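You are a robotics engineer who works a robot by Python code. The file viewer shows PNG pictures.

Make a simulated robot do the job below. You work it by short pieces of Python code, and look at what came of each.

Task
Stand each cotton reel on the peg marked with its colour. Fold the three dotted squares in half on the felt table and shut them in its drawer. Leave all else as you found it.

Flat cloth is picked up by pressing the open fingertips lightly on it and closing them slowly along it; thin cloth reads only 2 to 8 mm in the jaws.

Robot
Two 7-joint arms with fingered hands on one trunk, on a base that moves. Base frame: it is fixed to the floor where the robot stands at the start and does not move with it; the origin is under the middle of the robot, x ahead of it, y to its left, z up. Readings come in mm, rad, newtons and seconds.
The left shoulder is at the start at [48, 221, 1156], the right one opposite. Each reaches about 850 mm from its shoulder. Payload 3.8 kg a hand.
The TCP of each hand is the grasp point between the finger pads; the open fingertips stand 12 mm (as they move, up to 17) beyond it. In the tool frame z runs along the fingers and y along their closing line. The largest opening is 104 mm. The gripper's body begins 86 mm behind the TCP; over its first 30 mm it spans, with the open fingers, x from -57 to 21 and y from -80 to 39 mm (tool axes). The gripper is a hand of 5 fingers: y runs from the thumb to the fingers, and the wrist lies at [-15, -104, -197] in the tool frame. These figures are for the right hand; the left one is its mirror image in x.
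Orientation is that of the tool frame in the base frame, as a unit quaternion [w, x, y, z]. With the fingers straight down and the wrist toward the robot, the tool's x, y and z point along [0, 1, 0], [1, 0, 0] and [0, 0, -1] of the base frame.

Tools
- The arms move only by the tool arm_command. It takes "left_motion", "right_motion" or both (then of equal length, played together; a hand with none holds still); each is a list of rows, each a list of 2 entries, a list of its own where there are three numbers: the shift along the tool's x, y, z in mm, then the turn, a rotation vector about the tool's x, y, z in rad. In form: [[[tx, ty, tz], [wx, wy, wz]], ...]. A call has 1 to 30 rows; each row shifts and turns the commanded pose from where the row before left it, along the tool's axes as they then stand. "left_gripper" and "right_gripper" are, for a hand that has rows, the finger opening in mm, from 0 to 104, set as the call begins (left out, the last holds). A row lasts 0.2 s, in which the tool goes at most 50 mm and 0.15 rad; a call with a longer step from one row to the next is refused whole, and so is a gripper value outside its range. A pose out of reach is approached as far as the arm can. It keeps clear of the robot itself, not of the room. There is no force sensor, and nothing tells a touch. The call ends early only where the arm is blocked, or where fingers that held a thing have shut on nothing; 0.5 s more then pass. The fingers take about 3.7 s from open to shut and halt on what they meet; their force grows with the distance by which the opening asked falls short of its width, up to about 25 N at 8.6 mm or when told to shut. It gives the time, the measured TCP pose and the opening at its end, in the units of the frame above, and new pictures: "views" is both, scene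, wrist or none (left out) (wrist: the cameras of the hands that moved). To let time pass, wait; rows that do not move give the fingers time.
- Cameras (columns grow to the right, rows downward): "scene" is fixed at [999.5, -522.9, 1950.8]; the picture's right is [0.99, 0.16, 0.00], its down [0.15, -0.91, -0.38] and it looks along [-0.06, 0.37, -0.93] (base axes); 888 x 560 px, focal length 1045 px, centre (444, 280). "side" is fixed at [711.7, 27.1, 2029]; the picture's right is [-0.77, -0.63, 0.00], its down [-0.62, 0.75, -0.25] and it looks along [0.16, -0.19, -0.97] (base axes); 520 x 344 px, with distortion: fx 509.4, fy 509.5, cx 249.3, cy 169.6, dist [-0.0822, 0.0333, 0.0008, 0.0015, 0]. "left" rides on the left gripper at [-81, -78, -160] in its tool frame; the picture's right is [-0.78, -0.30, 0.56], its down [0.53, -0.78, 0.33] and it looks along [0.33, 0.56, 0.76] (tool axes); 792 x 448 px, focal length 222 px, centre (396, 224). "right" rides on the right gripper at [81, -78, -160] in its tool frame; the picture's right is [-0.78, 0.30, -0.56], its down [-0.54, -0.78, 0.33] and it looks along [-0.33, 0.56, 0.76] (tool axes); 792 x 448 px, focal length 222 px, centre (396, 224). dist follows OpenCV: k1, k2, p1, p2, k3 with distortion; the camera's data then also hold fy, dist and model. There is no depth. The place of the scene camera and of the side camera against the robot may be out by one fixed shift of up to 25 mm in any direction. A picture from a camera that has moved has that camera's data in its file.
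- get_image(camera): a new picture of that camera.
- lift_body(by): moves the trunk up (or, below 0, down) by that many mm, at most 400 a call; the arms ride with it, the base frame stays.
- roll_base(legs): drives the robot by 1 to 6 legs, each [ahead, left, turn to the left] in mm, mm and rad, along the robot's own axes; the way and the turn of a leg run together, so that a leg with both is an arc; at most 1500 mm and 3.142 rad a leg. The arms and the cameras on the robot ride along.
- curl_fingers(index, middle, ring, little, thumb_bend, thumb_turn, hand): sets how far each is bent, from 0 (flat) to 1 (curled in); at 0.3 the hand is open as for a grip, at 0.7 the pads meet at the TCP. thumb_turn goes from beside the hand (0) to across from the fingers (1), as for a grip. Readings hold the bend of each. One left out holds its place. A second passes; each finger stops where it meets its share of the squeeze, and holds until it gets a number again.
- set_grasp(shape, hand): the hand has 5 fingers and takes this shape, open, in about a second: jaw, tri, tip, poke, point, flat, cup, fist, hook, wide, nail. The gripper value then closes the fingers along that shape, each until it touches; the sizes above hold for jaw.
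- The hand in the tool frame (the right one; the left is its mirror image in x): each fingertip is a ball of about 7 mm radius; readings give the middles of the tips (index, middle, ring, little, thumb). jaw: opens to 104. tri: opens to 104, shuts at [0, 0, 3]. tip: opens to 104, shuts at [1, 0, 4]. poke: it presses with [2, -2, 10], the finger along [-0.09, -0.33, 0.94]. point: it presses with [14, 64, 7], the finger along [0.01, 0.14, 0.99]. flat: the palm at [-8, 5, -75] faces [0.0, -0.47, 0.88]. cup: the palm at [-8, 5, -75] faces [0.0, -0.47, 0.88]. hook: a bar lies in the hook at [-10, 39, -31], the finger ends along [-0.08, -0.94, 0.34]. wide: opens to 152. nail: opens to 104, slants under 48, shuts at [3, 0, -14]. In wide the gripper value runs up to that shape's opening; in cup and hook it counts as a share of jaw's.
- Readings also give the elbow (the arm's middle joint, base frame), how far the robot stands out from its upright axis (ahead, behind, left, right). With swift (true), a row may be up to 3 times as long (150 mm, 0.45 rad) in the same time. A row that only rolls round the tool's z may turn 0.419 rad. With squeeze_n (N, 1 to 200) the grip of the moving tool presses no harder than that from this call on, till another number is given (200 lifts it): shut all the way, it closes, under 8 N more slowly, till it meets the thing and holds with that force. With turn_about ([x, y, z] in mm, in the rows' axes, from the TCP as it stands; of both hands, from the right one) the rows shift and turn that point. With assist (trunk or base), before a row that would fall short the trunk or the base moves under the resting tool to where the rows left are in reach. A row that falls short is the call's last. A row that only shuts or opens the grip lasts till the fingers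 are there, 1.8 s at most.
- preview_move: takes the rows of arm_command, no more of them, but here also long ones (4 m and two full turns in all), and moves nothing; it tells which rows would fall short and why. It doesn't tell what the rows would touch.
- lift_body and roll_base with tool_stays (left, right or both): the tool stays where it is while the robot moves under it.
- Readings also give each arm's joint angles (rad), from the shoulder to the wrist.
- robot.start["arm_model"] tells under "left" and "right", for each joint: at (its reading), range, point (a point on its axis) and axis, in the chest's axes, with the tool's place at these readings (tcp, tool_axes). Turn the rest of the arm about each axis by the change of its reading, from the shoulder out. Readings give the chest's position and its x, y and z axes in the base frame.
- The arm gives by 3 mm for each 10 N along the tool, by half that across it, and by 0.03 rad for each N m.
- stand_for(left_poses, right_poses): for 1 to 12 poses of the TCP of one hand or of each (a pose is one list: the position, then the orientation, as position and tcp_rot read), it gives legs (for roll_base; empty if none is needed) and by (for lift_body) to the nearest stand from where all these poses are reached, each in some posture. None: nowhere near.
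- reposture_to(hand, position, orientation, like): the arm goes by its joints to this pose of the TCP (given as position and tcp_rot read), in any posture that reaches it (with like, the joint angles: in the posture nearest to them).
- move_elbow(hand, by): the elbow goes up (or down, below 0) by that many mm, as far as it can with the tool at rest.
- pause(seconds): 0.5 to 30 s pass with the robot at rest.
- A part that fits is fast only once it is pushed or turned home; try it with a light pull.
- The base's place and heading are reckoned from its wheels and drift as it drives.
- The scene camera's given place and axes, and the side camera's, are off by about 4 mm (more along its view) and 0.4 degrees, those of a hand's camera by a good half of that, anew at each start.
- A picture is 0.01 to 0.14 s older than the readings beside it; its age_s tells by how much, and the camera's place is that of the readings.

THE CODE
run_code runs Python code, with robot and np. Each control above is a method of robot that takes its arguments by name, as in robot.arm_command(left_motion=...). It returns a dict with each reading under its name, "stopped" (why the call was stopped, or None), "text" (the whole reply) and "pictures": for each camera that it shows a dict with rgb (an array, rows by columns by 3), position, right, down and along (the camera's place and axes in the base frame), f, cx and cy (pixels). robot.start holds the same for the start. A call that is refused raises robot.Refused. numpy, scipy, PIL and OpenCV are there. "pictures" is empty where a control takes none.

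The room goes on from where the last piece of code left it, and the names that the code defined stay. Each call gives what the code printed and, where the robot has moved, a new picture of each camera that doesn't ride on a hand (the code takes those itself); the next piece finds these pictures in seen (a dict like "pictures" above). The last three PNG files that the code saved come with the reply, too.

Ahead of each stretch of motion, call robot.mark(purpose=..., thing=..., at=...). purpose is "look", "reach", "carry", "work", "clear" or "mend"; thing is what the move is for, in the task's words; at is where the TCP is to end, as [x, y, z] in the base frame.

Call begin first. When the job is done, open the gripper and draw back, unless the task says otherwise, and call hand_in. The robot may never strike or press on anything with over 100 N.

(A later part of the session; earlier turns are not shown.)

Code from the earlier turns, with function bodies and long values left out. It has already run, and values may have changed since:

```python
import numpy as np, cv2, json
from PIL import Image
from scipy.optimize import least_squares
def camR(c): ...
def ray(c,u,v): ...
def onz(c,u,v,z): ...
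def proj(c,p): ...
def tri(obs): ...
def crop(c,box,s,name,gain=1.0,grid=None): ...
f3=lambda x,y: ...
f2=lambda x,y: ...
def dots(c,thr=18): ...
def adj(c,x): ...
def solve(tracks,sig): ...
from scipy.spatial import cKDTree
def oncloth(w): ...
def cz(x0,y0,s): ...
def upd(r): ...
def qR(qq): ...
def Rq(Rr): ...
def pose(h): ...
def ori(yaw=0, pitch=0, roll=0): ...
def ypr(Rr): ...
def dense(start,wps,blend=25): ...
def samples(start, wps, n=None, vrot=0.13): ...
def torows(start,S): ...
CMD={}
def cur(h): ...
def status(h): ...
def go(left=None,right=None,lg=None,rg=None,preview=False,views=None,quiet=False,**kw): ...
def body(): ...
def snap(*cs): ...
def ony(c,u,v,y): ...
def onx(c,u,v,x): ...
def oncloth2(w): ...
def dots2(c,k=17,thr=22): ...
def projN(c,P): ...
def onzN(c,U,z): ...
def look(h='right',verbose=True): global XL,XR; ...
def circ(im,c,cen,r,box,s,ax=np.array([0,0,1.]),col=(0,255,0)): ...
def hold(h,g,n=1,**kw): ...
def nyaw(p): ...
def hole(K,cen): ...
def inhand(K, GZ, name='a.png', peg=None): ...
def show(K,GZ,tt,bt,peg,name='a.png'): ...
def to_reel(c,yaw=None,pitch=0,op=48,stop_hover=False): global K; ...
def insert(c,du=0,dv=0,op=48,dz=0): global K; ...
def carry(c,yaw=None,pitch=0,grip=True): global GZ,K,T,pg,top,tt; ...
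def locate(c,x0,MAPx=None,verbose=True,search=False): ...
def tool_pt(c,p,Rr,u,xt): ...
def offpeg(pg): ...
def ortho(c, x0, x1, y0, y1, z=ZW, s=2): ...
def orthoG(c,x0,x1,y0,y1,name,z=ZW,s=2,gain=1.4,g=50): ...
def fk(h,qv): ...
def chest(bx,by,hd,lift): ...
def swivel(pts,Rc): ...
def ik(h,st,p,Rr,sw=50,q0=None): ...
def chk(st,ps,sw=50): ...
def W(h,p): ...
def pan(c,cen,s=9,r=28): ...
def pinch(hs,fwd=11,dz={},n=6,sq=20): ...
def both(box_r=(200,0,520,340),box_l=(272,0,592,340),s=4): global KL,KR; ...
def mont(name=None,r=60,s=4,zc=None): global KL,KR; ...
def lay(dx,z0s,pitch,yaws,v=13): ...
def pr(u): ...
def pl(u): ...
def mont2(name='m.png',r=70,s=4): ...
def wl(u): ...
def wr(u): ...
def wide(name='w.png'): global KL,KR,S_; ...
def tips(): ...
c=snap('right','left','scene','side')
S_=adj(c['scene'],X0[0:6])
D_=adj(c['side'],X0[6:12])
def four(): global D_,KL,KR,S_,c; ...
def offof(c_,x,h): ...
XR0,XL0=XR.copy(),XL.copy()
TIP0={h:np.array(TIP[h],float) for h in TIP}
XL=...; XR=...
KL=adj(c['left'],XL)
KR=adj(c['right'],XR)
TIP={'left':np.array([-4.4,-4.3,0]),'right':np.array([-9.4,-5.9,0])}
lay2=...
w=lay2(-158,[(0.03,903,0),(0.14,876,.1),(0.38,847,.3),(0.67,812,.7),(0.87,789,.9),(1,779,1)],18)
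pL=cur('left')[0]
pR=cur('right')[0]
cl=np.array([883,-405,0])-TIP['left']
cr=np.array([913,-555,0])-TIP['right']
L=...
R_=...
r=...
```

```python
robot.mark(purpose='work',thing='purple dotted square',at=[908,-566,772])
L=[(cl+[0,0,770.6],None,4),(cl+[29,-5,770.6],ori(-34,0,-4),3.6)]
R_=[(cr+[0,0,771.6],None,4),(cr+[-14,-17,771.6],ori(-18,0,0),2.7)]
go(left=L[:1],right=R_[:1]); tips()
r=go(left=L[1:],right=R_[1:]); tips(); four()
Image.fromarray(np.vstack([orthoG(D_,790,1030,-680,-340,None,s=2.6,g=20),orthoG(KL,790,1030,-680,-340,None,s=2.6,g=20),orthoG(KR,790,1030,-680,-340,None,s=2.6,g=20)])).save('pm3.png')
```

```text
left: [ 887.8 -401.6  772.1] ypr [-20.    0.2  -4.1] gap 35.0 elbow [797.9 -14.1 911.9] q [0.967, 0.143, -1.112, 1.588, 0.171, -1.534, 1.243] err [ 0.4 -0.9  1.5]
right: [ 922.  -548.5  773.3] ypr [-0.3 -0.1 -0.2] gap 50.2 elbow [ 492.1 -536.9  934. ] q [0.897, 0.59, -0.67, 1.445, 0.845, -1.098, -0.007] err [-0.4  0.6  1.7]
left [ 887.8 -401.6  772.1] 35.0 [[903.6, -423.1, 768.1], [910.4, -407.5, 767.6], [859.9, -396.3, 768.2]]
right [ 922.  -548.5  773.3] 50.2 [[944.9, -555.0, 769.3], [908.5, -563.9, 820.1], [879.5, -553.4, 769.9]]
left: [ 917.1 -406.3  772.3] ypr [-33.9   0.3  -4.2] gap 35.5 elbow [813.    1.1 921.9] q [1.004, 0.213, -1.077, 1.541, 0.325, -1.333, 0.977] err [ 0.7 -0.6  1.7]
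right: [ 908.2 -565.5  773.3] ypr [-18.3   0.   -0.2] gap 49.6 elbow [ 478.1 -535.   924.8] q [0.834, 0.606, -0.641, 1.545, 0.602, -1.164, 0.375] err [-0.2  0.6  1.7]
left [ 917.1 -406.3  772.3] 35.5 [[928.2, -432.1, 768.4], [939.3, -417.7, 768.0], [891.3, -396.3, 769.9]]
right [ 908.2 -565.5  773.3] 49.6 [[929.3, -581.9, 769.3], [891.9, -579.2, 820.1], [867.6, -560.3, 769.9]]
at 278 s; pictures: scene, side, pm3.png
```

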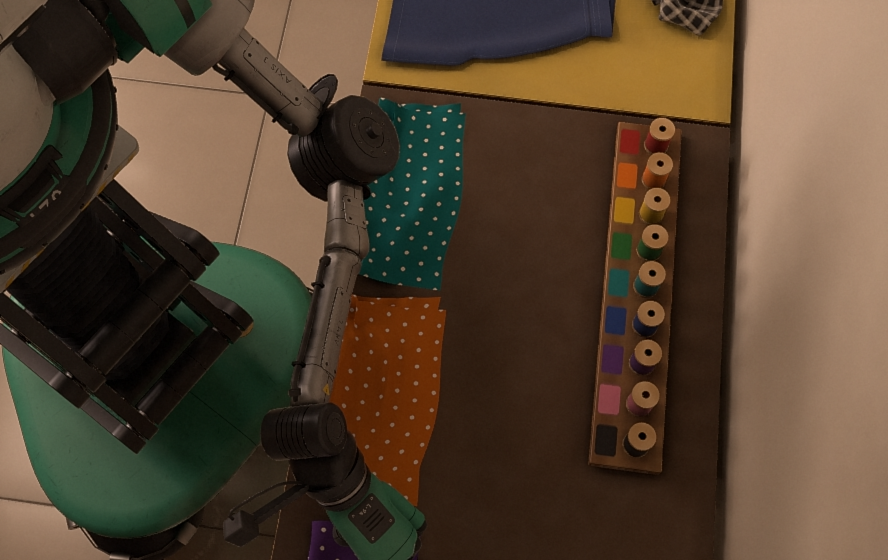

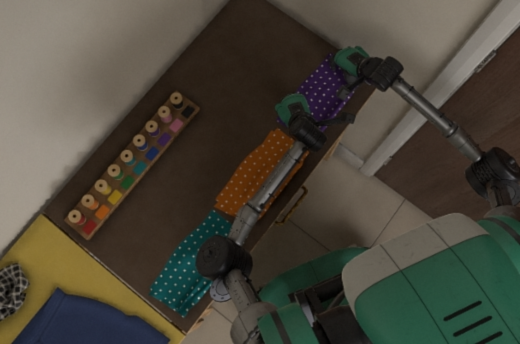

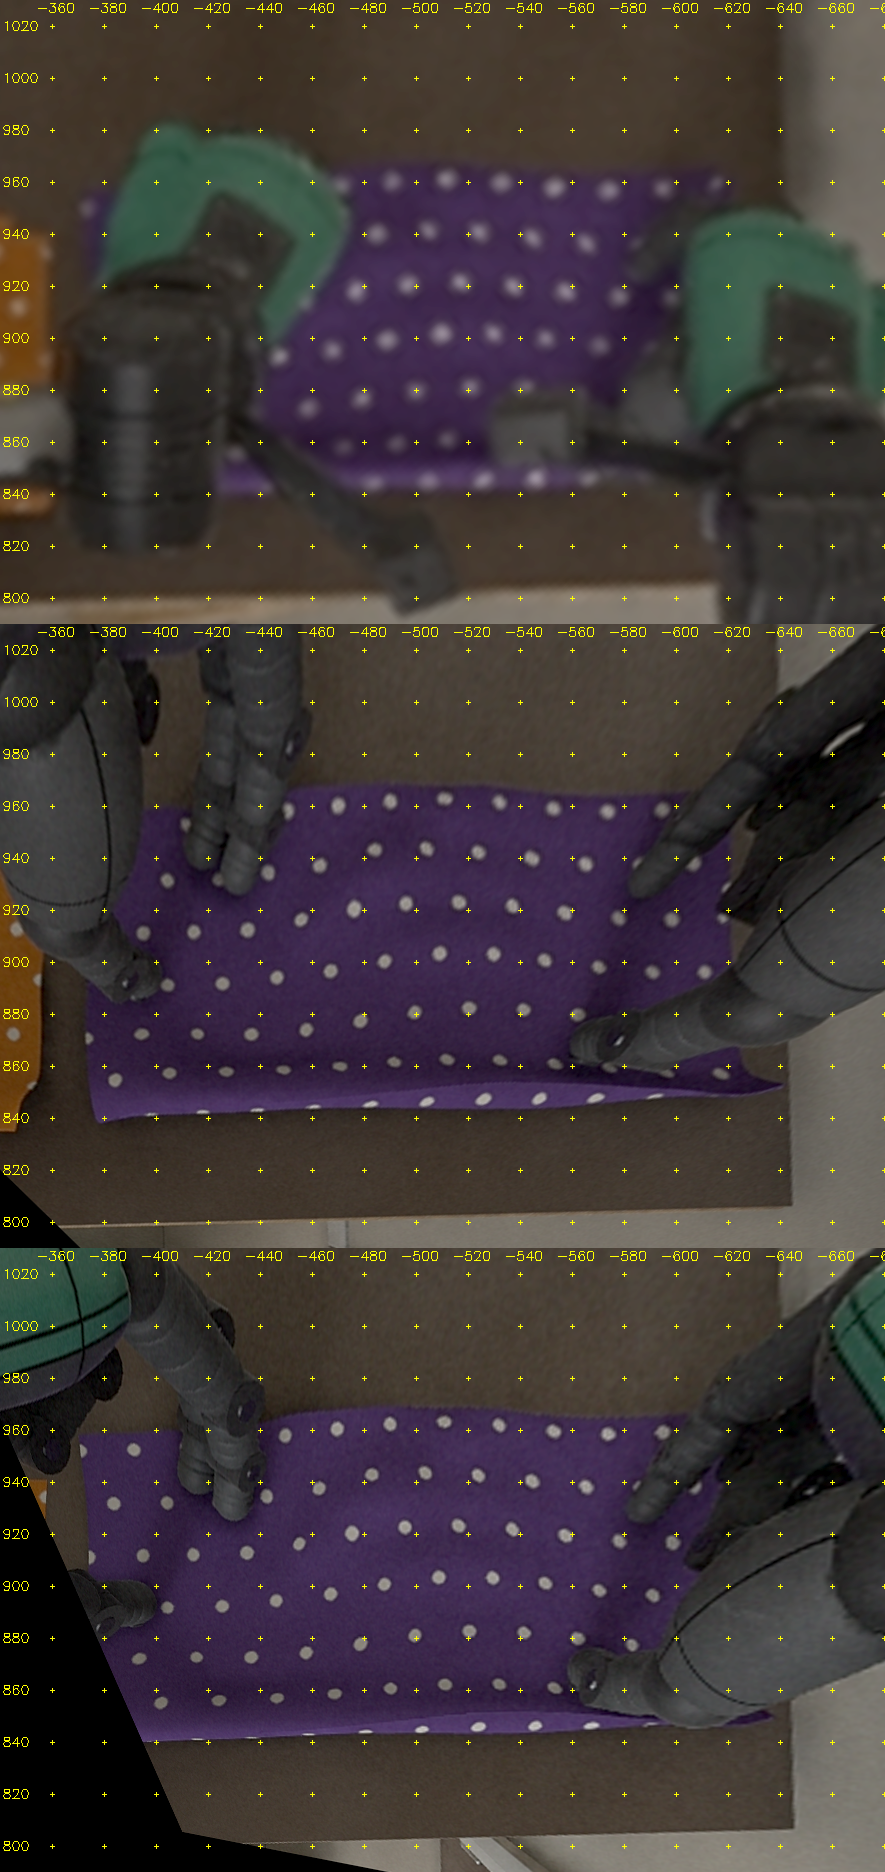

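```python
robot.mark(purpose='clear',thing='purple dotted square',at=[900,-555,850])
pL=cur('left')[0]; pR=cur('right')[0]
r=go(left=[(pL+[0,0,14],None,7),(pL+[-5,25,78],ori(-26,0,0),24)],right=[(pR+[0,0,14],None,7),(pR+[-12,14,78],ori(-20,0,0),24)],lg=44,rg=30,quiet=True)
for st in[(285,-115,-2,-40),(285,-130,-5,-40)]:
    chk(st,[('purple','left',(850,-405,771),-28),('purple','right',(855,-583,771),-3),('teal','left',(825,140,771),-3),('teal','right',(830,-55,771),20),('handle','right',(780,-262,693),(1.5,42)),('pulled','right',(520,-269,693),(1.5,5)),('lay','left',(630,-140,683),(-3,5)),('lay','right',(630,-325,683),(5,5))],40)
```

```text
stand (285, -115, -2, -40)
  purple  l err 18 d 600 sw 75 elbow [ 599.  -38. 1022.] q [1.42, -0.37, -1.55, 0.73, 0.76, -0.92, 0.86]
  purple  r err 0 d 501 sw 40 elbow [ 431. -534.  909.] q [0.5, 0.72, 0.03, 1.47, 0.74, -1.18, -0.08]
  teal    l err 0 d 394 sw 40 elbow [425. 270. 877.] q [0.32, 0.63, -0.16, 1.97, 0.47, -1.31, 0.35]
  teal    r err 0 d 480 sw 40 elbow [ 547. -365.  901.] q [0.91, 0.15, -0.99, 1.58, 0.31, -1.33, 0.64]
  handle  r err 0 d 413 sw 40 elbow [ 335. -494.  861.] q [0.09, 0.63, -0.74, 1.89, -1.12, -0.72, 1.65]
  pulled  r err 17 d 259 sw 39 elbow [ 334. -590.  960.] q [0.14, 1.13, -1.3, 2.48, -0.57, -1.28, 1.55]
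  lay     l err 0 d 360 sw 40 elbow [483. 209. 866.] q [0.64, 0.48, -1.45, 2.1, -0.23, -1.58, 1.44]
  lay     r err 0 d 293 sw 40 elbow [ 221. -505.  901.] q [-0.44, 0.64, -0.19, 2.36, 0.01, -0.91, 0.56]
stand (285, -130, -5, -40)
  purple  l err 0 d 599 sw 43 elbow [588. -65. 983.] q [1.21, -0.37, -1.09, 0.75, 0.35, -1.06, 0.67]
  purple  r err 0 d 502 sw 40 elbow [ 429. -547.  910.] q [0.58, 0.68, -0.1, 1.46, 0.71, -1.17, -0.03]
  teal    l err 0 d 387 sw 40 elbow [420. 255. 876.] q [0.21, 0.64, -0.01, 2.0, 0.5, -1.31, 0.3]
  teal    r err 0 d 498 sw 40 elbow [ 544. -365.  908.] q [0.95, 0.05, -1.04, 1.48, 0.31, -1.3, 0.65]
  handle  r err 0 d 422 sw 40 elbow [ 344. -505.  857.] q [0.22, 0.61, -0.89, 1.85, -1.09, -0.77, 1.64]
  pulled  r err 10 d 259 sw 40 elbow [ 344. -599.  946.] q [0.39, 1.07, -1.51, 2.48, -0.5, -1.35, 1.53]
  lay     l err 0 d 344 sw 40 elbow [485. 210. 870.] q [0.58, 0.58, -1.4, 2.17, -0.25, -1.57, 1.45]
  lay     r err 0 d 299 sw 40 elbow [ 238. -533.  895.] q [-0.28, 0.72, -0.37, 2.34, -0.03, -0.97, 0.67]
at 280 s; pictures: scene, side
```

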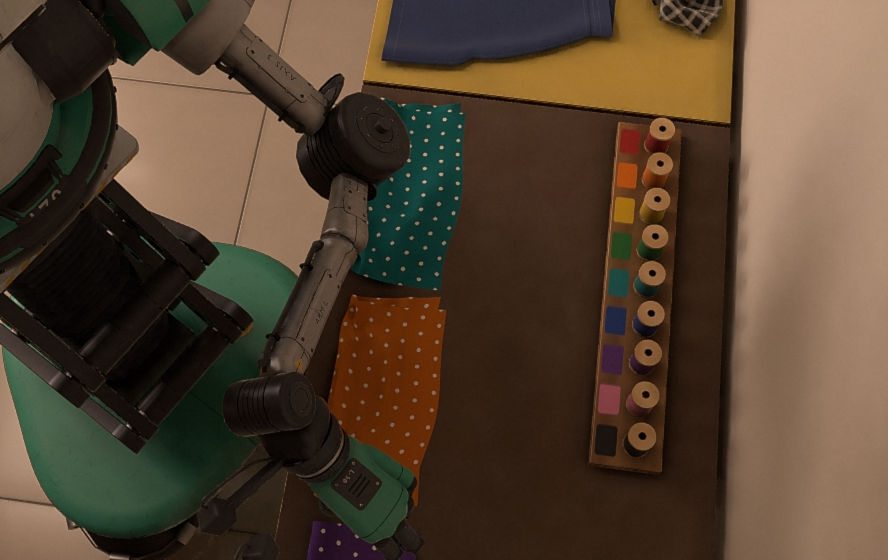

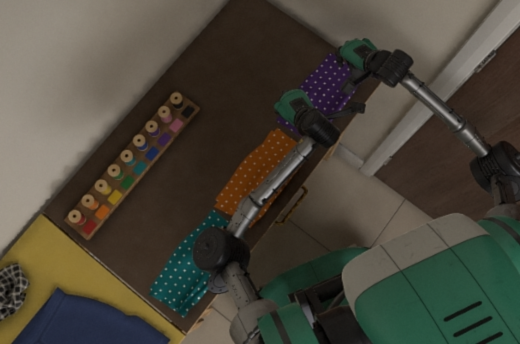

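```python
for st in[(275,-105,0,10),(275,-105,0,40)]:
    chk(st,[('teal','left',(825,140,771),-3),('teal','right',(830,-55,771),20),('handle','right',(780,-262,693),(1.5,42)),('mid','right',(640,-266,693),(1.5,25)),('pulled','right',(520,-269,693),(1.5,10)),('hang','left',(780,-140,900),-3),('hang','right',(780,-325,900),5),('lay','left',(630,-140,683),(-3,5)),('lay','right',(630,-325,683),(5,5))],40)
for st in[(290,-120,-16,10),(300,-140,-14,10)]:
    chk(st,[('purple','left',(850,-405,771),-22),('purple','right',(855,-583,771),-3),('purple','left',(880,-405,900),-22),('hang','left',(780,-150,900),-15),('hang','right',(780,-325,900),-3),('lay','left',(630,-150,683),(-15,5)),('lay','right',(630,-325,683),(-3,5))],40)
```

```text
stand (275, -105, 0, 10)
  teal    l err 0 d 450 sw 40 elbow [411. 265. 931.] q [0.38, 0.57, -0.35, 1.72, 0.41, -1.15, 0.35]
  teal    r err 0 d 512 sw 40 elbow [ 518. -350.  951.] q [0.8, 0.16, -0.97, 1.4, 0.29, -1.15, 0.6]
  handle  r err 0 d 472 sw 40 elbow [ 326. -457.  905.] q [0.05, 0.53, -0.7, 1.62, -1.34, -0.62, 1.88]
  mid     r err 0 d 370 sw 40 elbow [ 255. -511.  949.] q [-0.27, 0.75, -0.67, 2.06, -0.89, -0.78, 1.5]
  pulled  r err 0 d 307 sw 40 elbow [ 263. -563. 1004.] q [-0.33, 1.02, -0.88, 2.31, -0.72, -1.04, 1.54]
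  hang    l err 0 d 433 sw 40 elbow [533. 147. 968.] q [0.88, 0.19, -0.94, 1.8, 0.22, -1.69, 0.92]
  hang    r err 0 d 365 sw 40 elbow [ 422. -494.  949.] q [0.43, 0.64, -0.27, 2.09, 0.52, -1.52, 0.43]
  lay     l err 0 d 423 sw 40 elbow [440. 200. 913.] q [0.54, 0.39, -1.43, 1.84, -0.25, -1.38, 1.43]
  lay     r err 0 d 354 sw 40 elbow [ 215. -478.  939.] q [-0.43, 0.57, -0.19, 2.13, 0.02, -0.77, 0.51]
stand (275, -105, 0, 40)
  teal    l err 0 d 477 sw 40 elbow [406. 256. 963.] q [0.36, 0.54, -0.39, 1.59, 0.4, -1.04, 0.34]
  teal    r err 0 d 536 sw 40 elbow [ 505. -338.  985.] q [0.76, 0.13, -0.98, 1.26, 0.28, -1.03, 0.58]
  handle  r err 0 d 508 sw 40 elbow [ 331. -439.  932.] q [0.08, 0.47, -0.73, 1.43, -1.49, -0.61, 2.05]
  mid     r err 0 d 407 sw 40 elbow [ 253. -496.  969.] q [-0.25, 0.69, -0.7, 1.91, -0.96, -0.73, 1.57]
  pulled  r err 0 d 343 sw 40 elbow [ 243. -545. 1018.] q [-0.37, 0.92, -0.84, 2.17, -0.73, -0.95, 1.52]
  hang    l err 0 d 450 sw 40 elbow [514. 148. 995.] q [0.8, 0.19, -0.96, 1.72, 0.19, -1.58, 0.92]
  hang    r err 0 d 385 sw 40 elbow [ 404. -489.  978.] q [0.36, 0.62, -0.3, 2.01, 0.48, -1.42, 0.41]
  lay     l err 0 d 454 sw 40 elbow [424. 191. 943.] q [0.48, 0.36, -1.42, 1.7, -0.28, -1.28, 1.45]
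  lay     r err 0 d 389 sw 40 elbow [ 219. -472.  963.] q [-0.4, 0.55, -0.25, 1.99, -0.0, -0.7, 0.53]
stand (290, -120, -16, 10)
  purple  l err 0 d 599 sw 40 elbow [ 593.  -71. 1013.] q [1.05, -0.23, -1.01, 0.74, 0.18, -1.04, 0.85]
  purple  r err 0 d 574 sw 40 elbow [ 431. -515.  987.] q [0.85, 0.47, -0.47, 0.99, 0.75, -0.95, -0.16]
  purple  l err 0 d 589 sw 40 elbow [ 620.  -72. 1058.] q [1.22, -0.21, -0.89, 0.85, 0.29, -1.27, 0.73]
  hang    l err 0 d 352 sw 40 elbow [570. 162. 947.] q [0.61, 0.51, -0.65, 2.14, 0.29, -1.7, 0.81]
  hang    r err 0 d 409 sw 40 elbow [ 420. -492.  960.] q [0.76, 0.42, -0.7, 1.9, 0.42, -1.54, 0.58]
  lay     l err 0 d 370 sw 40 elbow [494. 219. 929.] q [0.32, 0.68, -1.24, 2.06, -0.33, -1.3, 1.41]
  lay     r err 0 d 379 sw 40 elbow [ 232. -505.  924.] q [0.05, 0.67, -0.77, 2.03, -0.11, -0.93, 0.84]
stand (300, -140, -14, 10)
  purple  l err 0 d 586 sw 40 elbow [599. -65. 998.] q [1.0, -0.18, -1.03, 0.89, 0.18, -1.09, 0.86]
  purple  r err 0 d 550 sw 40 elbow [ 425. -537.  971.] q [0.73, 0.51, -0.41, 1.17, 0.69, -0.99, -0.08]
  purple  l err 0 d 575 sw 40 elbow [ 628.  -70. 1044.] q [1.18, -0.17, -0.91, 0.98, 0.29, -1.31, 0.73]
  hang    l err 0 d 341 sw 40 elbow [564. 158. 945.] q [0.58, 0.53, -0.64, 2.18, 0.31, -1.69, 0.79]
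  hang    r err 0 d 392 sw 40 elbow [ 434. -509.  956.] q [0.73, 0.43, -0.71, 1.97, 0.39, -1.58, 0.64]
  lay     l err 0 d 361 sw 40 elbow [487. 218. 934.] q [0.29, 0.72, -1.25, 2.1, -0.35, -1.27, 1.4]
  lay     r err 0 d 370 sw 40 elbow [ 253. -533.  929.] q [0.05, 0.7, -0.83, 2.07, -0.19, -0.98, 0.96]
at 280 s; pictures: none, as the robot has not moved
```

```python
robot.mark(purpose='reach',thing='drawer handle',at=[780,-262,693])
r=upd(robot.lift_body(by=60)); print(r['stopped'])
r=upd(robot.roll_base(legs=[[-162.4,-47.7,0.474]])); CMD.clear(); print(r['stopped']); body()
for h in('left','right'): print(status(h))
four()
Image.fromarray(np.vstack([crop(KL,(0,0,792,448),1.6,None,1.4),crop(KR,(0,0,792,448),1.6,None,1.4)])).save('w.png')
Image.fromarray(np.vstack([orthoG(S_,760,1020,-680,220,None,s=1.7,g=20*2),orthoG(D_,760,1020,-680,220,None,s=1.7,g=40)])).save('pm4.png')
```

```text
None
None
{'time_s': 283.1, 'robot x, y, heading': [274.8, -107.0, -0.004], 'stands out': [660.0, 390.0, 330.0, 430.0], 'chest position': [275.3, -105.1, 1179.5], 'chest axes': [[0.9938, -0.0037, -0.1107], [0.0037, 1.0, 0.0001], [0.1107, -0.0005, 0.9939]], 'trunk travel left (down, up)': [-251.0, 205.0]}
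left: [ 820.6 -144.5  909.9] ypr [ 1.1 -0.1 -0.1] gap 43.8 elbow [522.   95.  966.9] q [0.819, 0.0, -0.754, 1.597, 0.035, -1.653, 0.775]
right: [ 884.  -302.9  911.5] ypr [ 6.5  0.1 -0.1] gap 30.7 elbow [ 501.8 -455.   989. ] q [0.801, 0.501, -0.483, 1.616, 0.531, -1.398, 0.342]
at 283 s; pictures: scene, side, w.png, pm4.png
```

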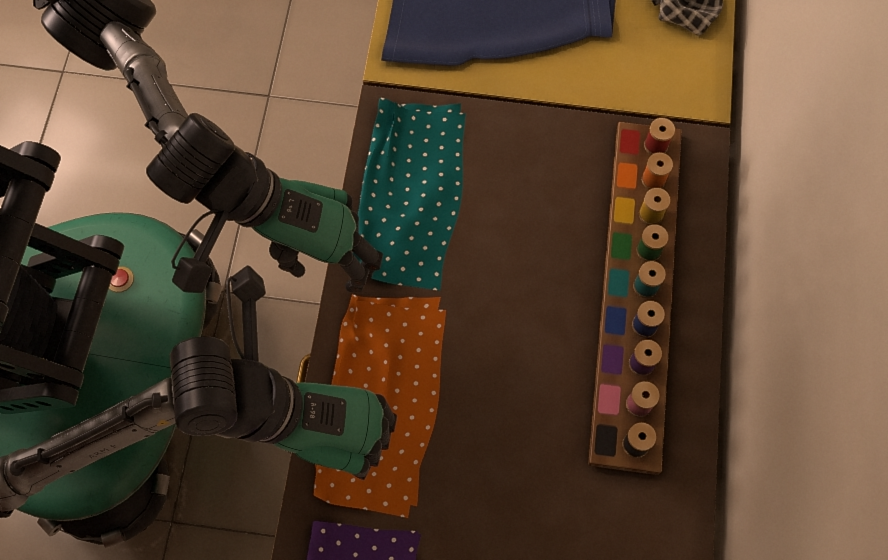

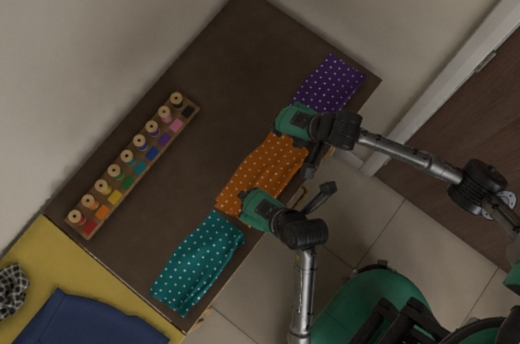

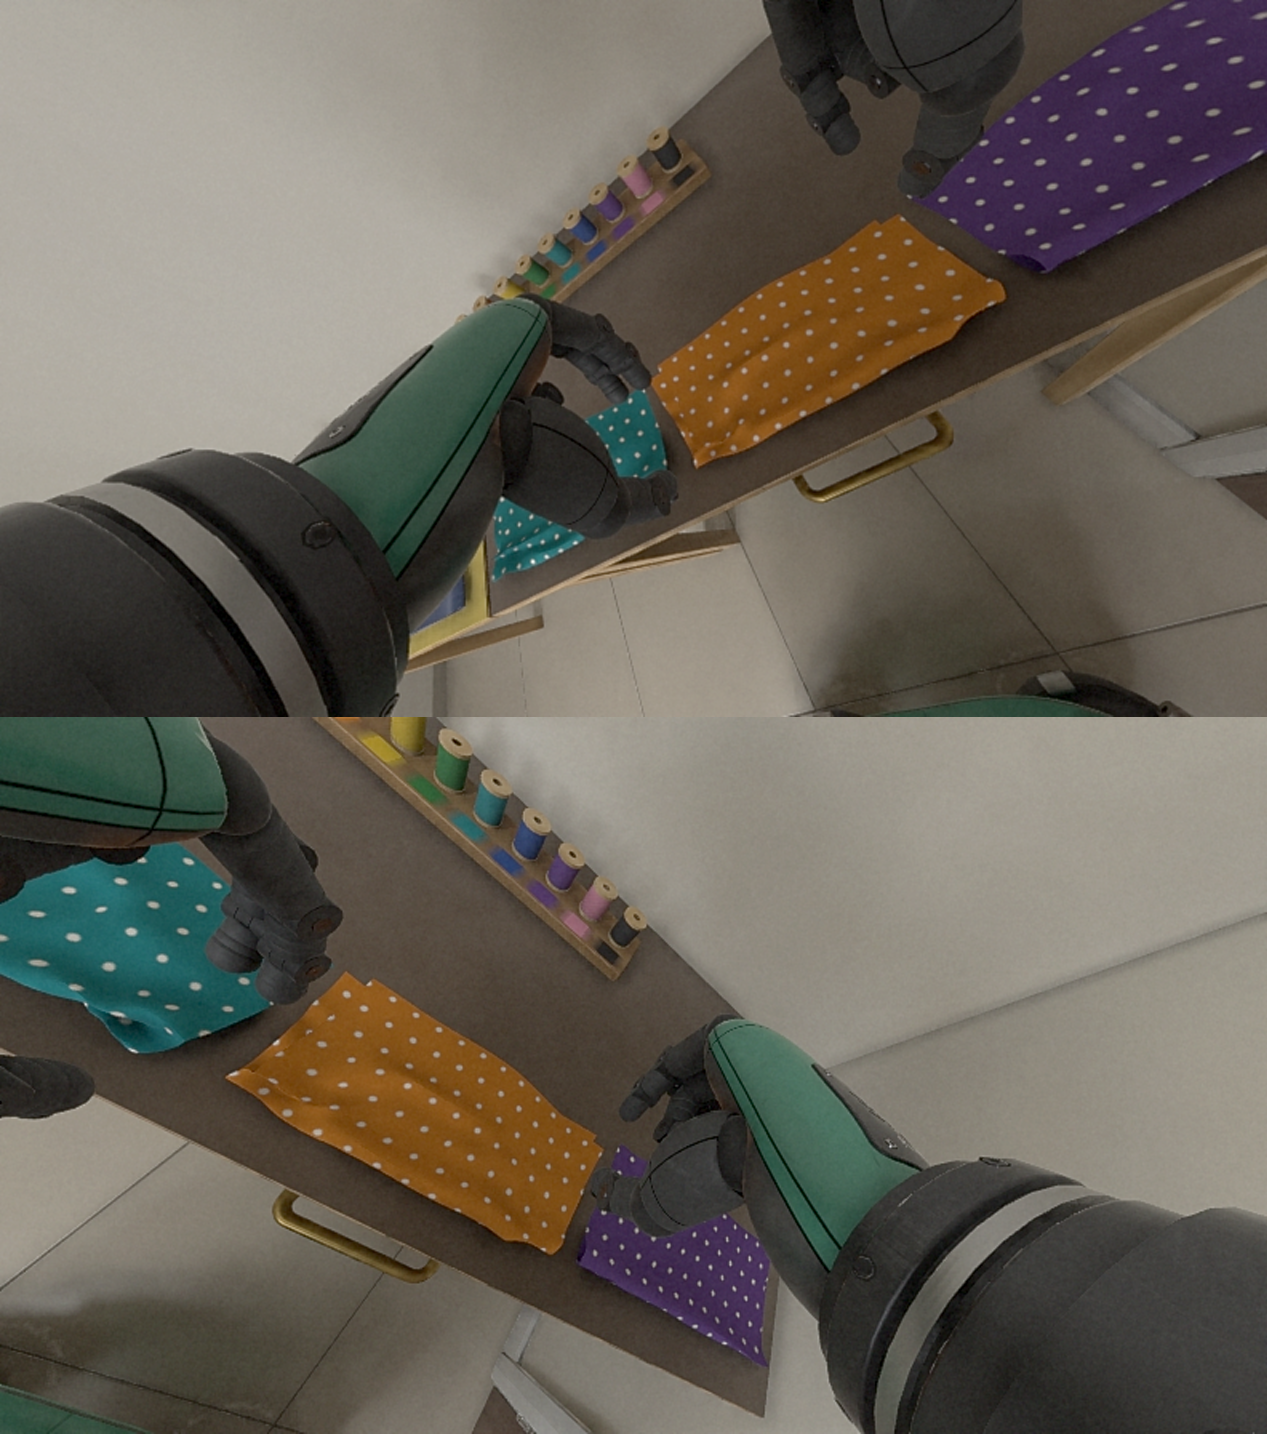

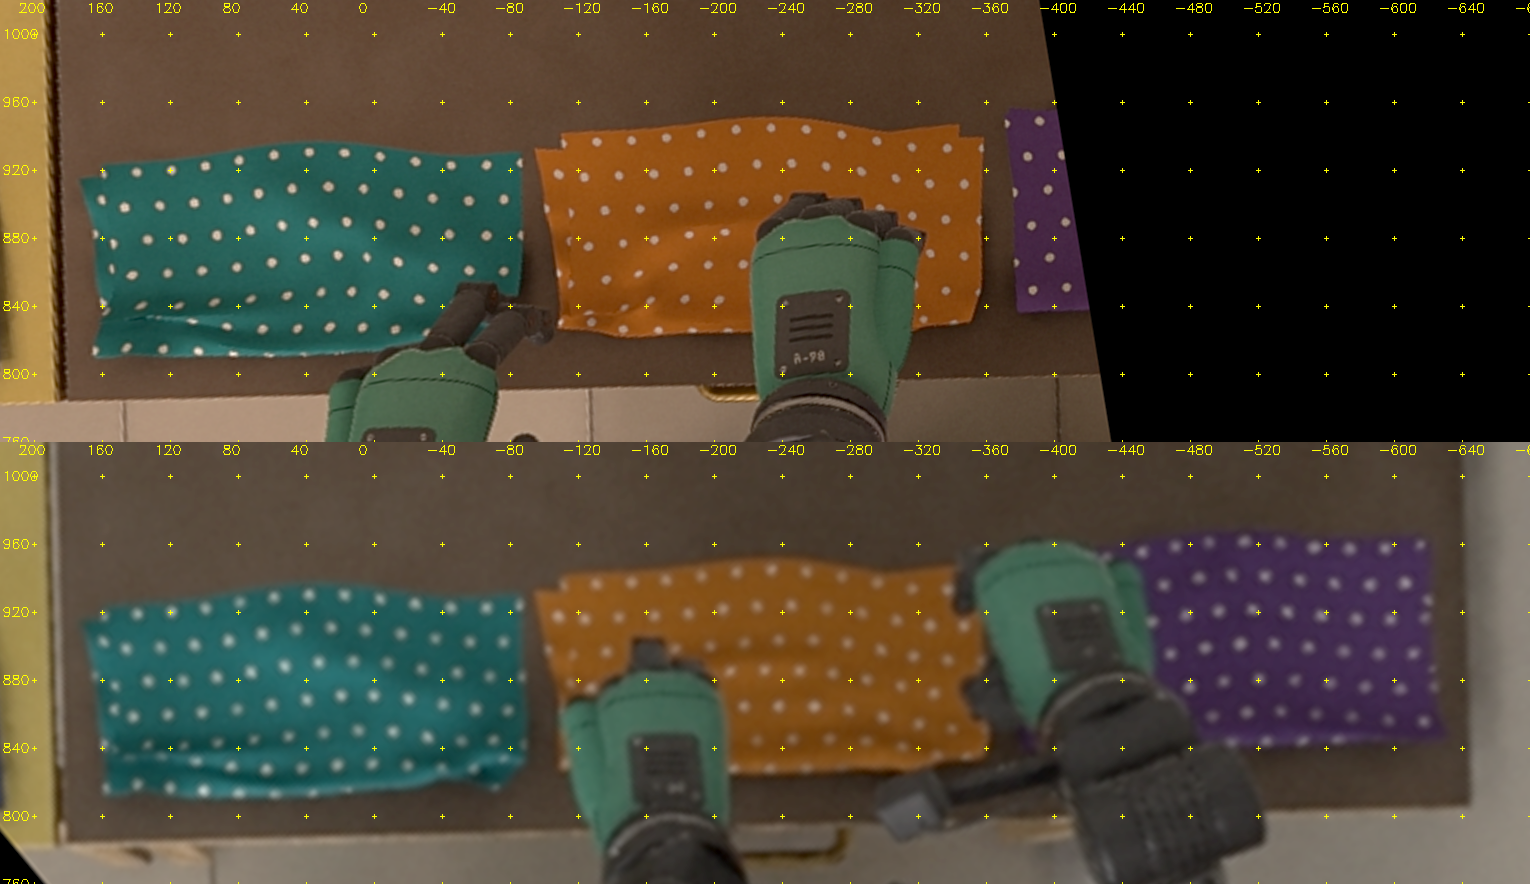

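```python
def stereo(A,B,z=765,tol=7,res=1.5,UA=None,UB=None):
    UA=dots2(A) if UA is None else UA; UB=dots2(B,k=9,thr=14) if UB is None else UB
    WA=onzN(A,UA,z); WB=onzN(B,UB,z); out=[]
    T=cKDTree(WB)
    for u,w in zip(UA,WA):
        best=None
        for j in T.query_ball_point(w,tol+6):
            p,e=tri([(A,*u),(B,*UB[j])])
            if max(e)<res and 755<p[2]<792 and (best is None or max(e)<best[1]): best=(p,max(e))
        if best: out.append(best[0])
    return np.array(out)
M3=stereo(S_,D_); M3=M3[(M3[:,0]>790)&(M3[:,0]<980)&(M3[:,1]<180)]; print(len(M3))
im=orthoG(S_,780,970,-400,200,None,s=2.7,g=100)
for p in M3: cv2.putText(im,f'{p[2]-760:.0f}',(int((200-p[1])*2.7)+3,int((970-p[0])*2.7)-4),0,.45,(255,255,255),1)
Image.fromarray(im).save('h.png')
def locate3(c_,x0,M,rng=10):
    U=dots2(c_); x0=np.array(x0,float); x=x0.copy(); T=cKDTree(U)
    def sc(y):
        return (T.query(projN(adj(c_,y),M)[0])[0]<2.0).sum()
    best=max((sc(x0+[dx,dy,0,0,0,0]),dx,dy) for dx in range(-rng,rng+1,1) for dy in range(-rng,rng+1,1)); x[:2]+=best[1:]
    for tol in(4,3,2,1.5):
        d,i=T.query(projN(adj(c_,x),M)[0]); m=d<tol
        f=lambda y:np.r_[(projN(adj(c_,y),M[m])[0]-U[i[m]]).ravel()/0.5,(y[:3]-x0[:3])/[8,8,2],(y[3:]-x0[3:])/.006]
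        s=least_squares(f,x,x_scale=[1,1,1,.003,.003,.003],loss='soft_l1'); x=s.x
    print('n',m.sum(),'rms',round(float(np.sqrt((s.fun[:-6]**2).mean())*.5),2),'shift',x[:3],'rot',np.degrees(x[3:]).round(2).tolist()); return x
def refit(M):
    global XL,XR,KL,KR
    for h in('left','right'):
        x0=(XL0 if h=='left' else XR0).copy(); o0=offof(c[h],x0,h); x=locate3(c[h],x0,M); o1=offof(c[h],x,h)
        TIP[h]=TIP0[h]+(o1-o0)*[1,1,0]; print(h,'d',o1-o0,'TIP',TIP[h])
        if h=='left': XL=x
        else: XR=x
    KL=adj(c['left'],XL); KR=adj(c['right'],XR)
refit(M3)
crop(KL,(470,240,620,330),8,'a.png',1.6); crop(KR,(150,280,300,370),8,'b.png',1.6);
```

```text
131
n 81 rms 0.27 shift [ 0.5  3.6 -3. ] rot [-0.2, -0.19, -0.41]
left d [-0.6 -0.4 -0.3] TIP [-2.3  3.3  0. ]
n 67 rms 0.36 shift [-4.2 -3.2  4.9] rot [-0.22, 0.11, -0.77]
right d [-1.2 -1.7 -0.2] TIP [-4.2 -2.3  0. ]
at 283 s; pictures: h.png, a.png, b.png
```

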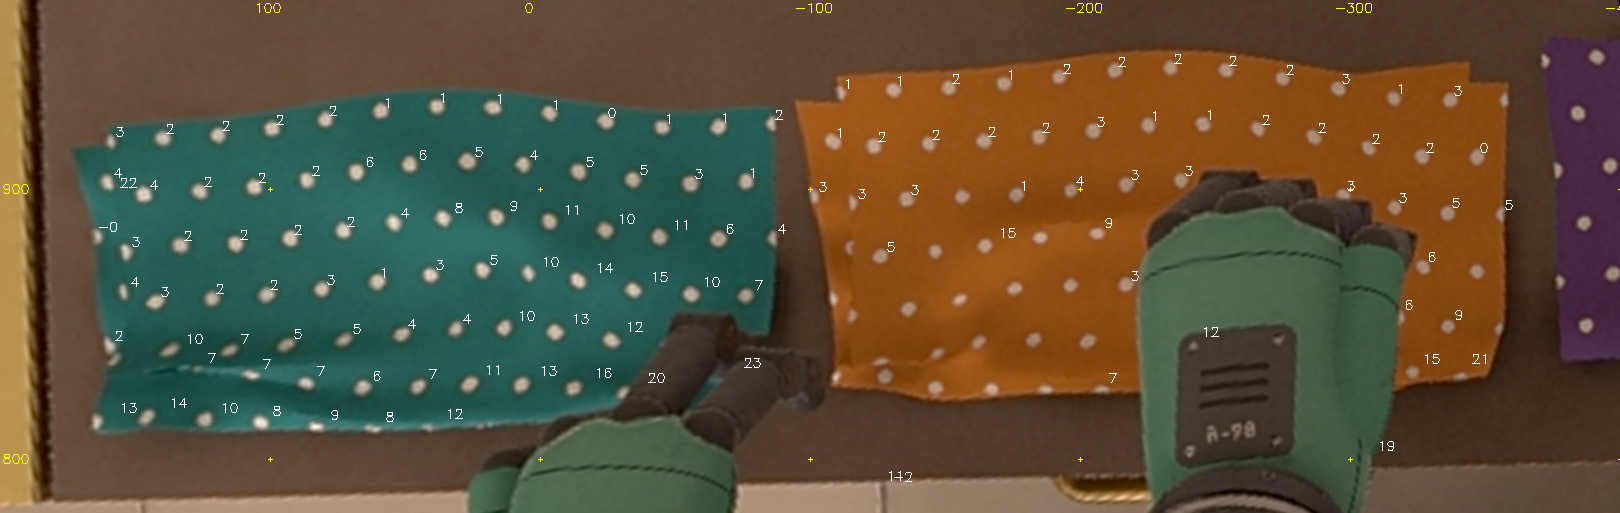

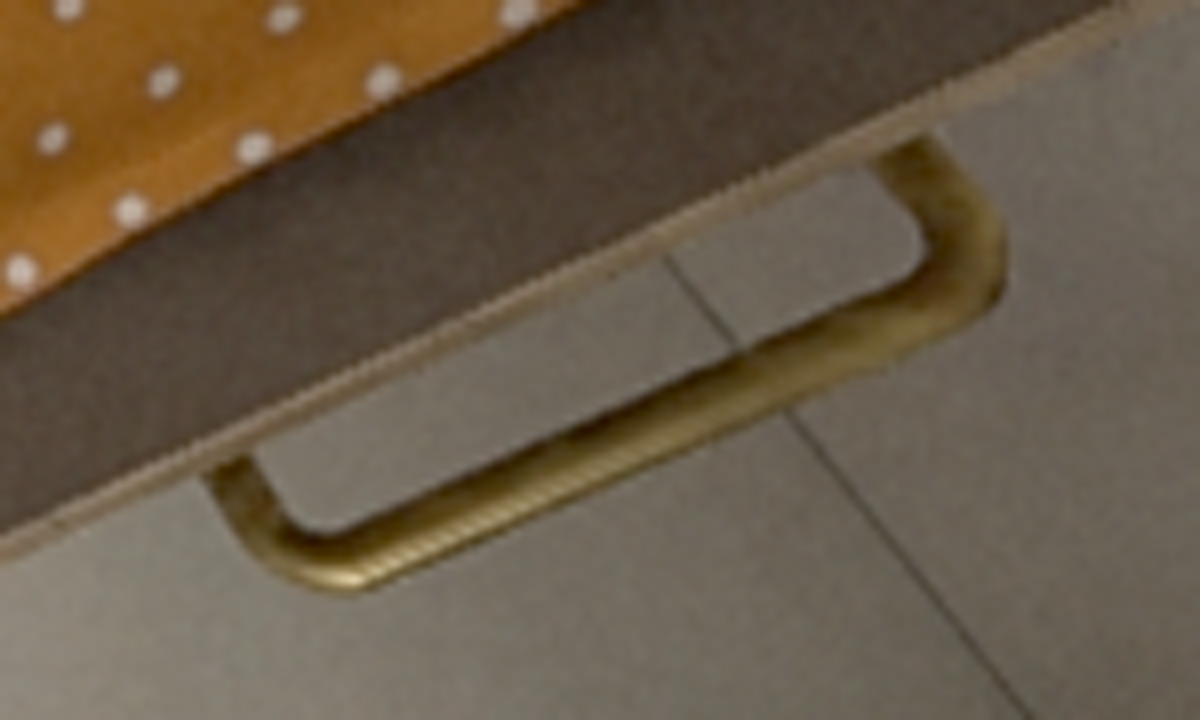

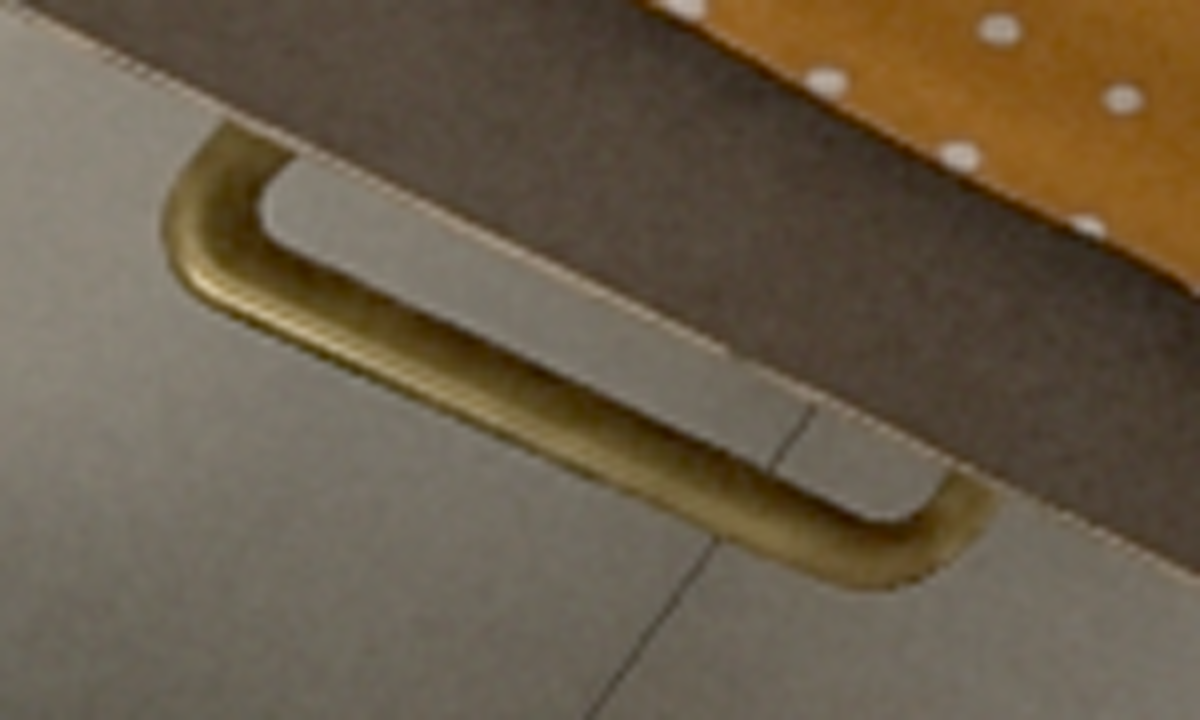

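```python
for a,b in [((318,555),(212,240)),((962,275),(890,553))]:
    print(tri([(KL,470+a[0]/8,240+a[1]/8),(KR,150+b[0]/8,280+b[1]/8)]))
for z in(688,693,698): print(z,[onz(KL,470+u/8,240+v/8,z).round(1) for u,v in[(500,490),(760,382)]],[onz(KR,150+u/8,280+v/8,z).round(1) for u,v in[(400,350),(740,503)]])
```

```text
(array([ 777.7, -179.3,  696.5]), [0.2, 0.2])
(array([ 780.3, -288.3,  688.8]), [0.0, 0.0])
688 [array([ 777. , -211.1,  688. ]), array([ 777.2, -255. ,  688. ])] [array([ 775.6, -208.4,  688. ]), array([ 777.4, -263.6,  688. ])]
693 [array([ 776.6, -211.2,  693. ]), array([ 776.8, -254.5,  693. ])] [array([ 775.8, -208.7,  693. ]), array([ 777.6, -263.2,  693. ])]
698 [array([ 776.1, -211.4,  698. ]), array([ 776.3, -254.1,  698. ])] [array([ 776., -209.,  698.]), array([ 777.8, -262.9,  698. ])]
at 283 s; pictures: none, as the robot has not moved
```

```python
AX=np.array([np.cos(np.radians(1.5)),np.sin(np.radians(1.5)),0])
BAR=np.array([778,-260,693.])
def onbar(pull,yaw,pitch,depth=7,h='right'):
    R=ori(yaw,pitch); return BAR-pull*AX+R.apply([0,0,depth])-TIP[h],R
def prev(h,poses):
    rows=torows(pose(h),poses); r=robot.preview_move(**{h+'_motion':rows}); print(r['text'].split('\n')[0]); return r
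pre=[(np.array([770,-280,850.]),ori(4,20)),(np.array([725,-262,760.]),ori(2,50)),onbar(0,1.5,57,-40),onbar(0,1.5,57)]
for yw in(1.5,12,22):
    for pt in(30,40):
        print(yw,pt,end=': ')
        prev('right',pre+[onbar(40,1.5,52),onbar(80,1.5,46)]+[onbar(s,1.5+(yw-1.5)*min(1,(s-80)/100),max(pt,46-(s-80)*.16)) for s in range(100,301,20)])
```

```text
1.5 30: right hand would fall short: row 14, 15, 16, 17 (row 14: the arm would meet the robot's body; short by 10.0 mm and 0.0 rad; no clear posture reaches the last pose from here; it does with the base 71.0 mm ahead and 71.0 to the left; it does with the tool turned by [-0.017, 0.524, 0.0] rad about the base axes; with assist the robot looks for a place from which the rows are in reach)
1.5 40: right hand would fall short: row 9, 10, 11, 12, 13, 14, 15, 16, 17 (row 9: the arm would meet the robot's body; short by 16.0 mm and 0.0 rad; the last pose is in reach with the trunk moved by -150.0 mm; with assist the robot looks for a place from which the rows are in reach)
12 30: right hand would fall short: row 16, 17 (row 16: the arm would meet the robot's body; short by 6.0 mm and 0.0 rad; no clear posture reaches the last pose from here; it does with the base 71.0 mm ahead and 71.0 to the left; it does with the tool turned by [0.227, 0.052, 0.14] rad about the base axes; with assist the robot looks for a place from which the rows are in reach)
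12 40: right hand would fall short: row 16, 17 (row 16: the arm would meet the robot's body; short by 20.0 mm and 0.0 rad; no clear posture reaches the last pose from here; it does with the base 71.0 mm ahead and 71.0 to the left; it does with the tool turned by [0.192, 0.035, 0.175] rad about the base axes; with assist the robot looks for a place from which the rows are in reach)
22 30: right hand would fall short: row 17 (row 17: the arm would meet the robot's body; short by 20.0 mm and 0.0 rad; the last pose is in reach with the trunk moved by -100.0 mm; with assist the robot looks for a place from which the rows are in reach)
22 40: right hand would fall short: row 16, 17 (row 16: the arm would meet the robot's body; short by 5.0 mm and 0.0 rad; the last pose is in reach with the trunk moved by -100.0 mm; with assist the robot looks for a place from which the rows are in reach)
at 283 s; pictures: scene, side
```

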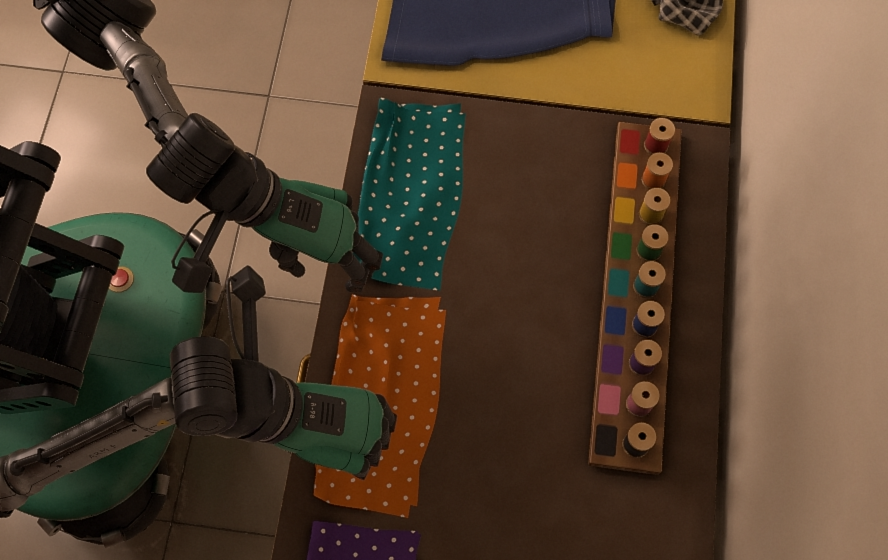

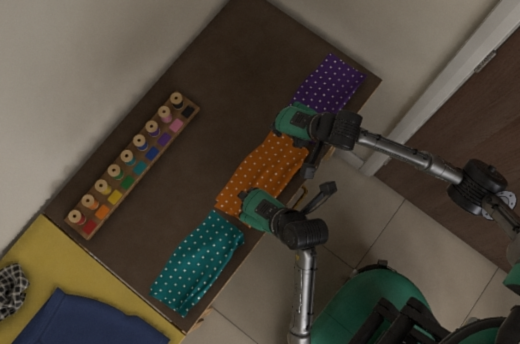

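```python
robot.mark(purpose='reach',thing='drawer handle',at=[788,-258,689])
upd(robot.set_grasp(shape='tri',hand='right')); CMD.clear()
p1,R1=onbar(0,1.5,57,-32)
L=[(np.array([826,-20,890.]),ori(0,0),34),(np.array([832,137,835.]),ori(-3,0),22)]
R_=[(np.array([862,-300,905.]),ori(6,4),14),(np.array([775,-280,850.]),ori(4,24),30),(np.array([728,-262,765.]),ori(2,50),26),(p1,R1,16)]
r=go(left=L,right=R_,preview=True)
if 'fall short' not in r['text']:
    r=go(left=L,right=R_,rg=26,squeeze_n=200); four(); tips()
    im=crop(KR,(0,0,792,448),2,None,1.5).copy()
    for P_ in [BAR,BAR+[0,40,0],BAR+[0,80,0],np.array([796.,-260,761]),np.array([796.,-260,736]),np.array([812.,-260,657]),np.array([812.,-260,693])]:
        u=proj(KR,P_); cv2.drawMarker(im,(int(u[0]*2),int(u[1]*2)),(255,0,0),cv2.MARKER_CROSS,9,1)
    Image.fromarray(im).save('w.png')
```

```text
13 rows; every row is in reach
left fingertips at the last pose, as now bent (base frame): [[861.0, 126.0, 832.0], [862.0, 144.0, 832.0], [827.0, 162.0, 891.0], [825.0, 173.0, 898.0], [801.0, 139.0, 833.0]]
right fingertips at the last pose, as now bent (base frame): [[789.0, -249.0, 758.0], [791.0, -266.0, 758.0], [706.0, -285.0, 735.0], [700.0, -296.0, 738.0], [725.0, -260.0, 660.0]]
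left: [832.1 136.9 835.6] ypr [-2.9  0.  -0.2] gap 43.8 elbow [433.1 290.1 970.9] q [0.513, 0.684, -0.44, 1.777, 0.525, -1.236, 0.45] err [ 0.1 -0.1  0.6]
right: [ 755.  -258.6  711. ] ypr [ 2.1 56.8 -0.5] gap 24.3 elbow [ 297.1 -433.1  903.1] q [-0.038, 0.435, -0.648, 1.487, -1.974, -0.764, 2.361] err [-0.4 -0.2  0.6]
left [832.1 136.9 835.6] 43.8 [[858.4, 129.8, 831.5], [859.7, 147.9, 831.8], [799.0, 142.1, 832.7]]
right [ 755.  -258.6  711. ] 24.3 [[763.8, -252.7, 725.7], [765.1, -268.9, 726.3], [741.4, -261.6, 691.7]]
at 288 s; pictures: scene, side, w.png
```

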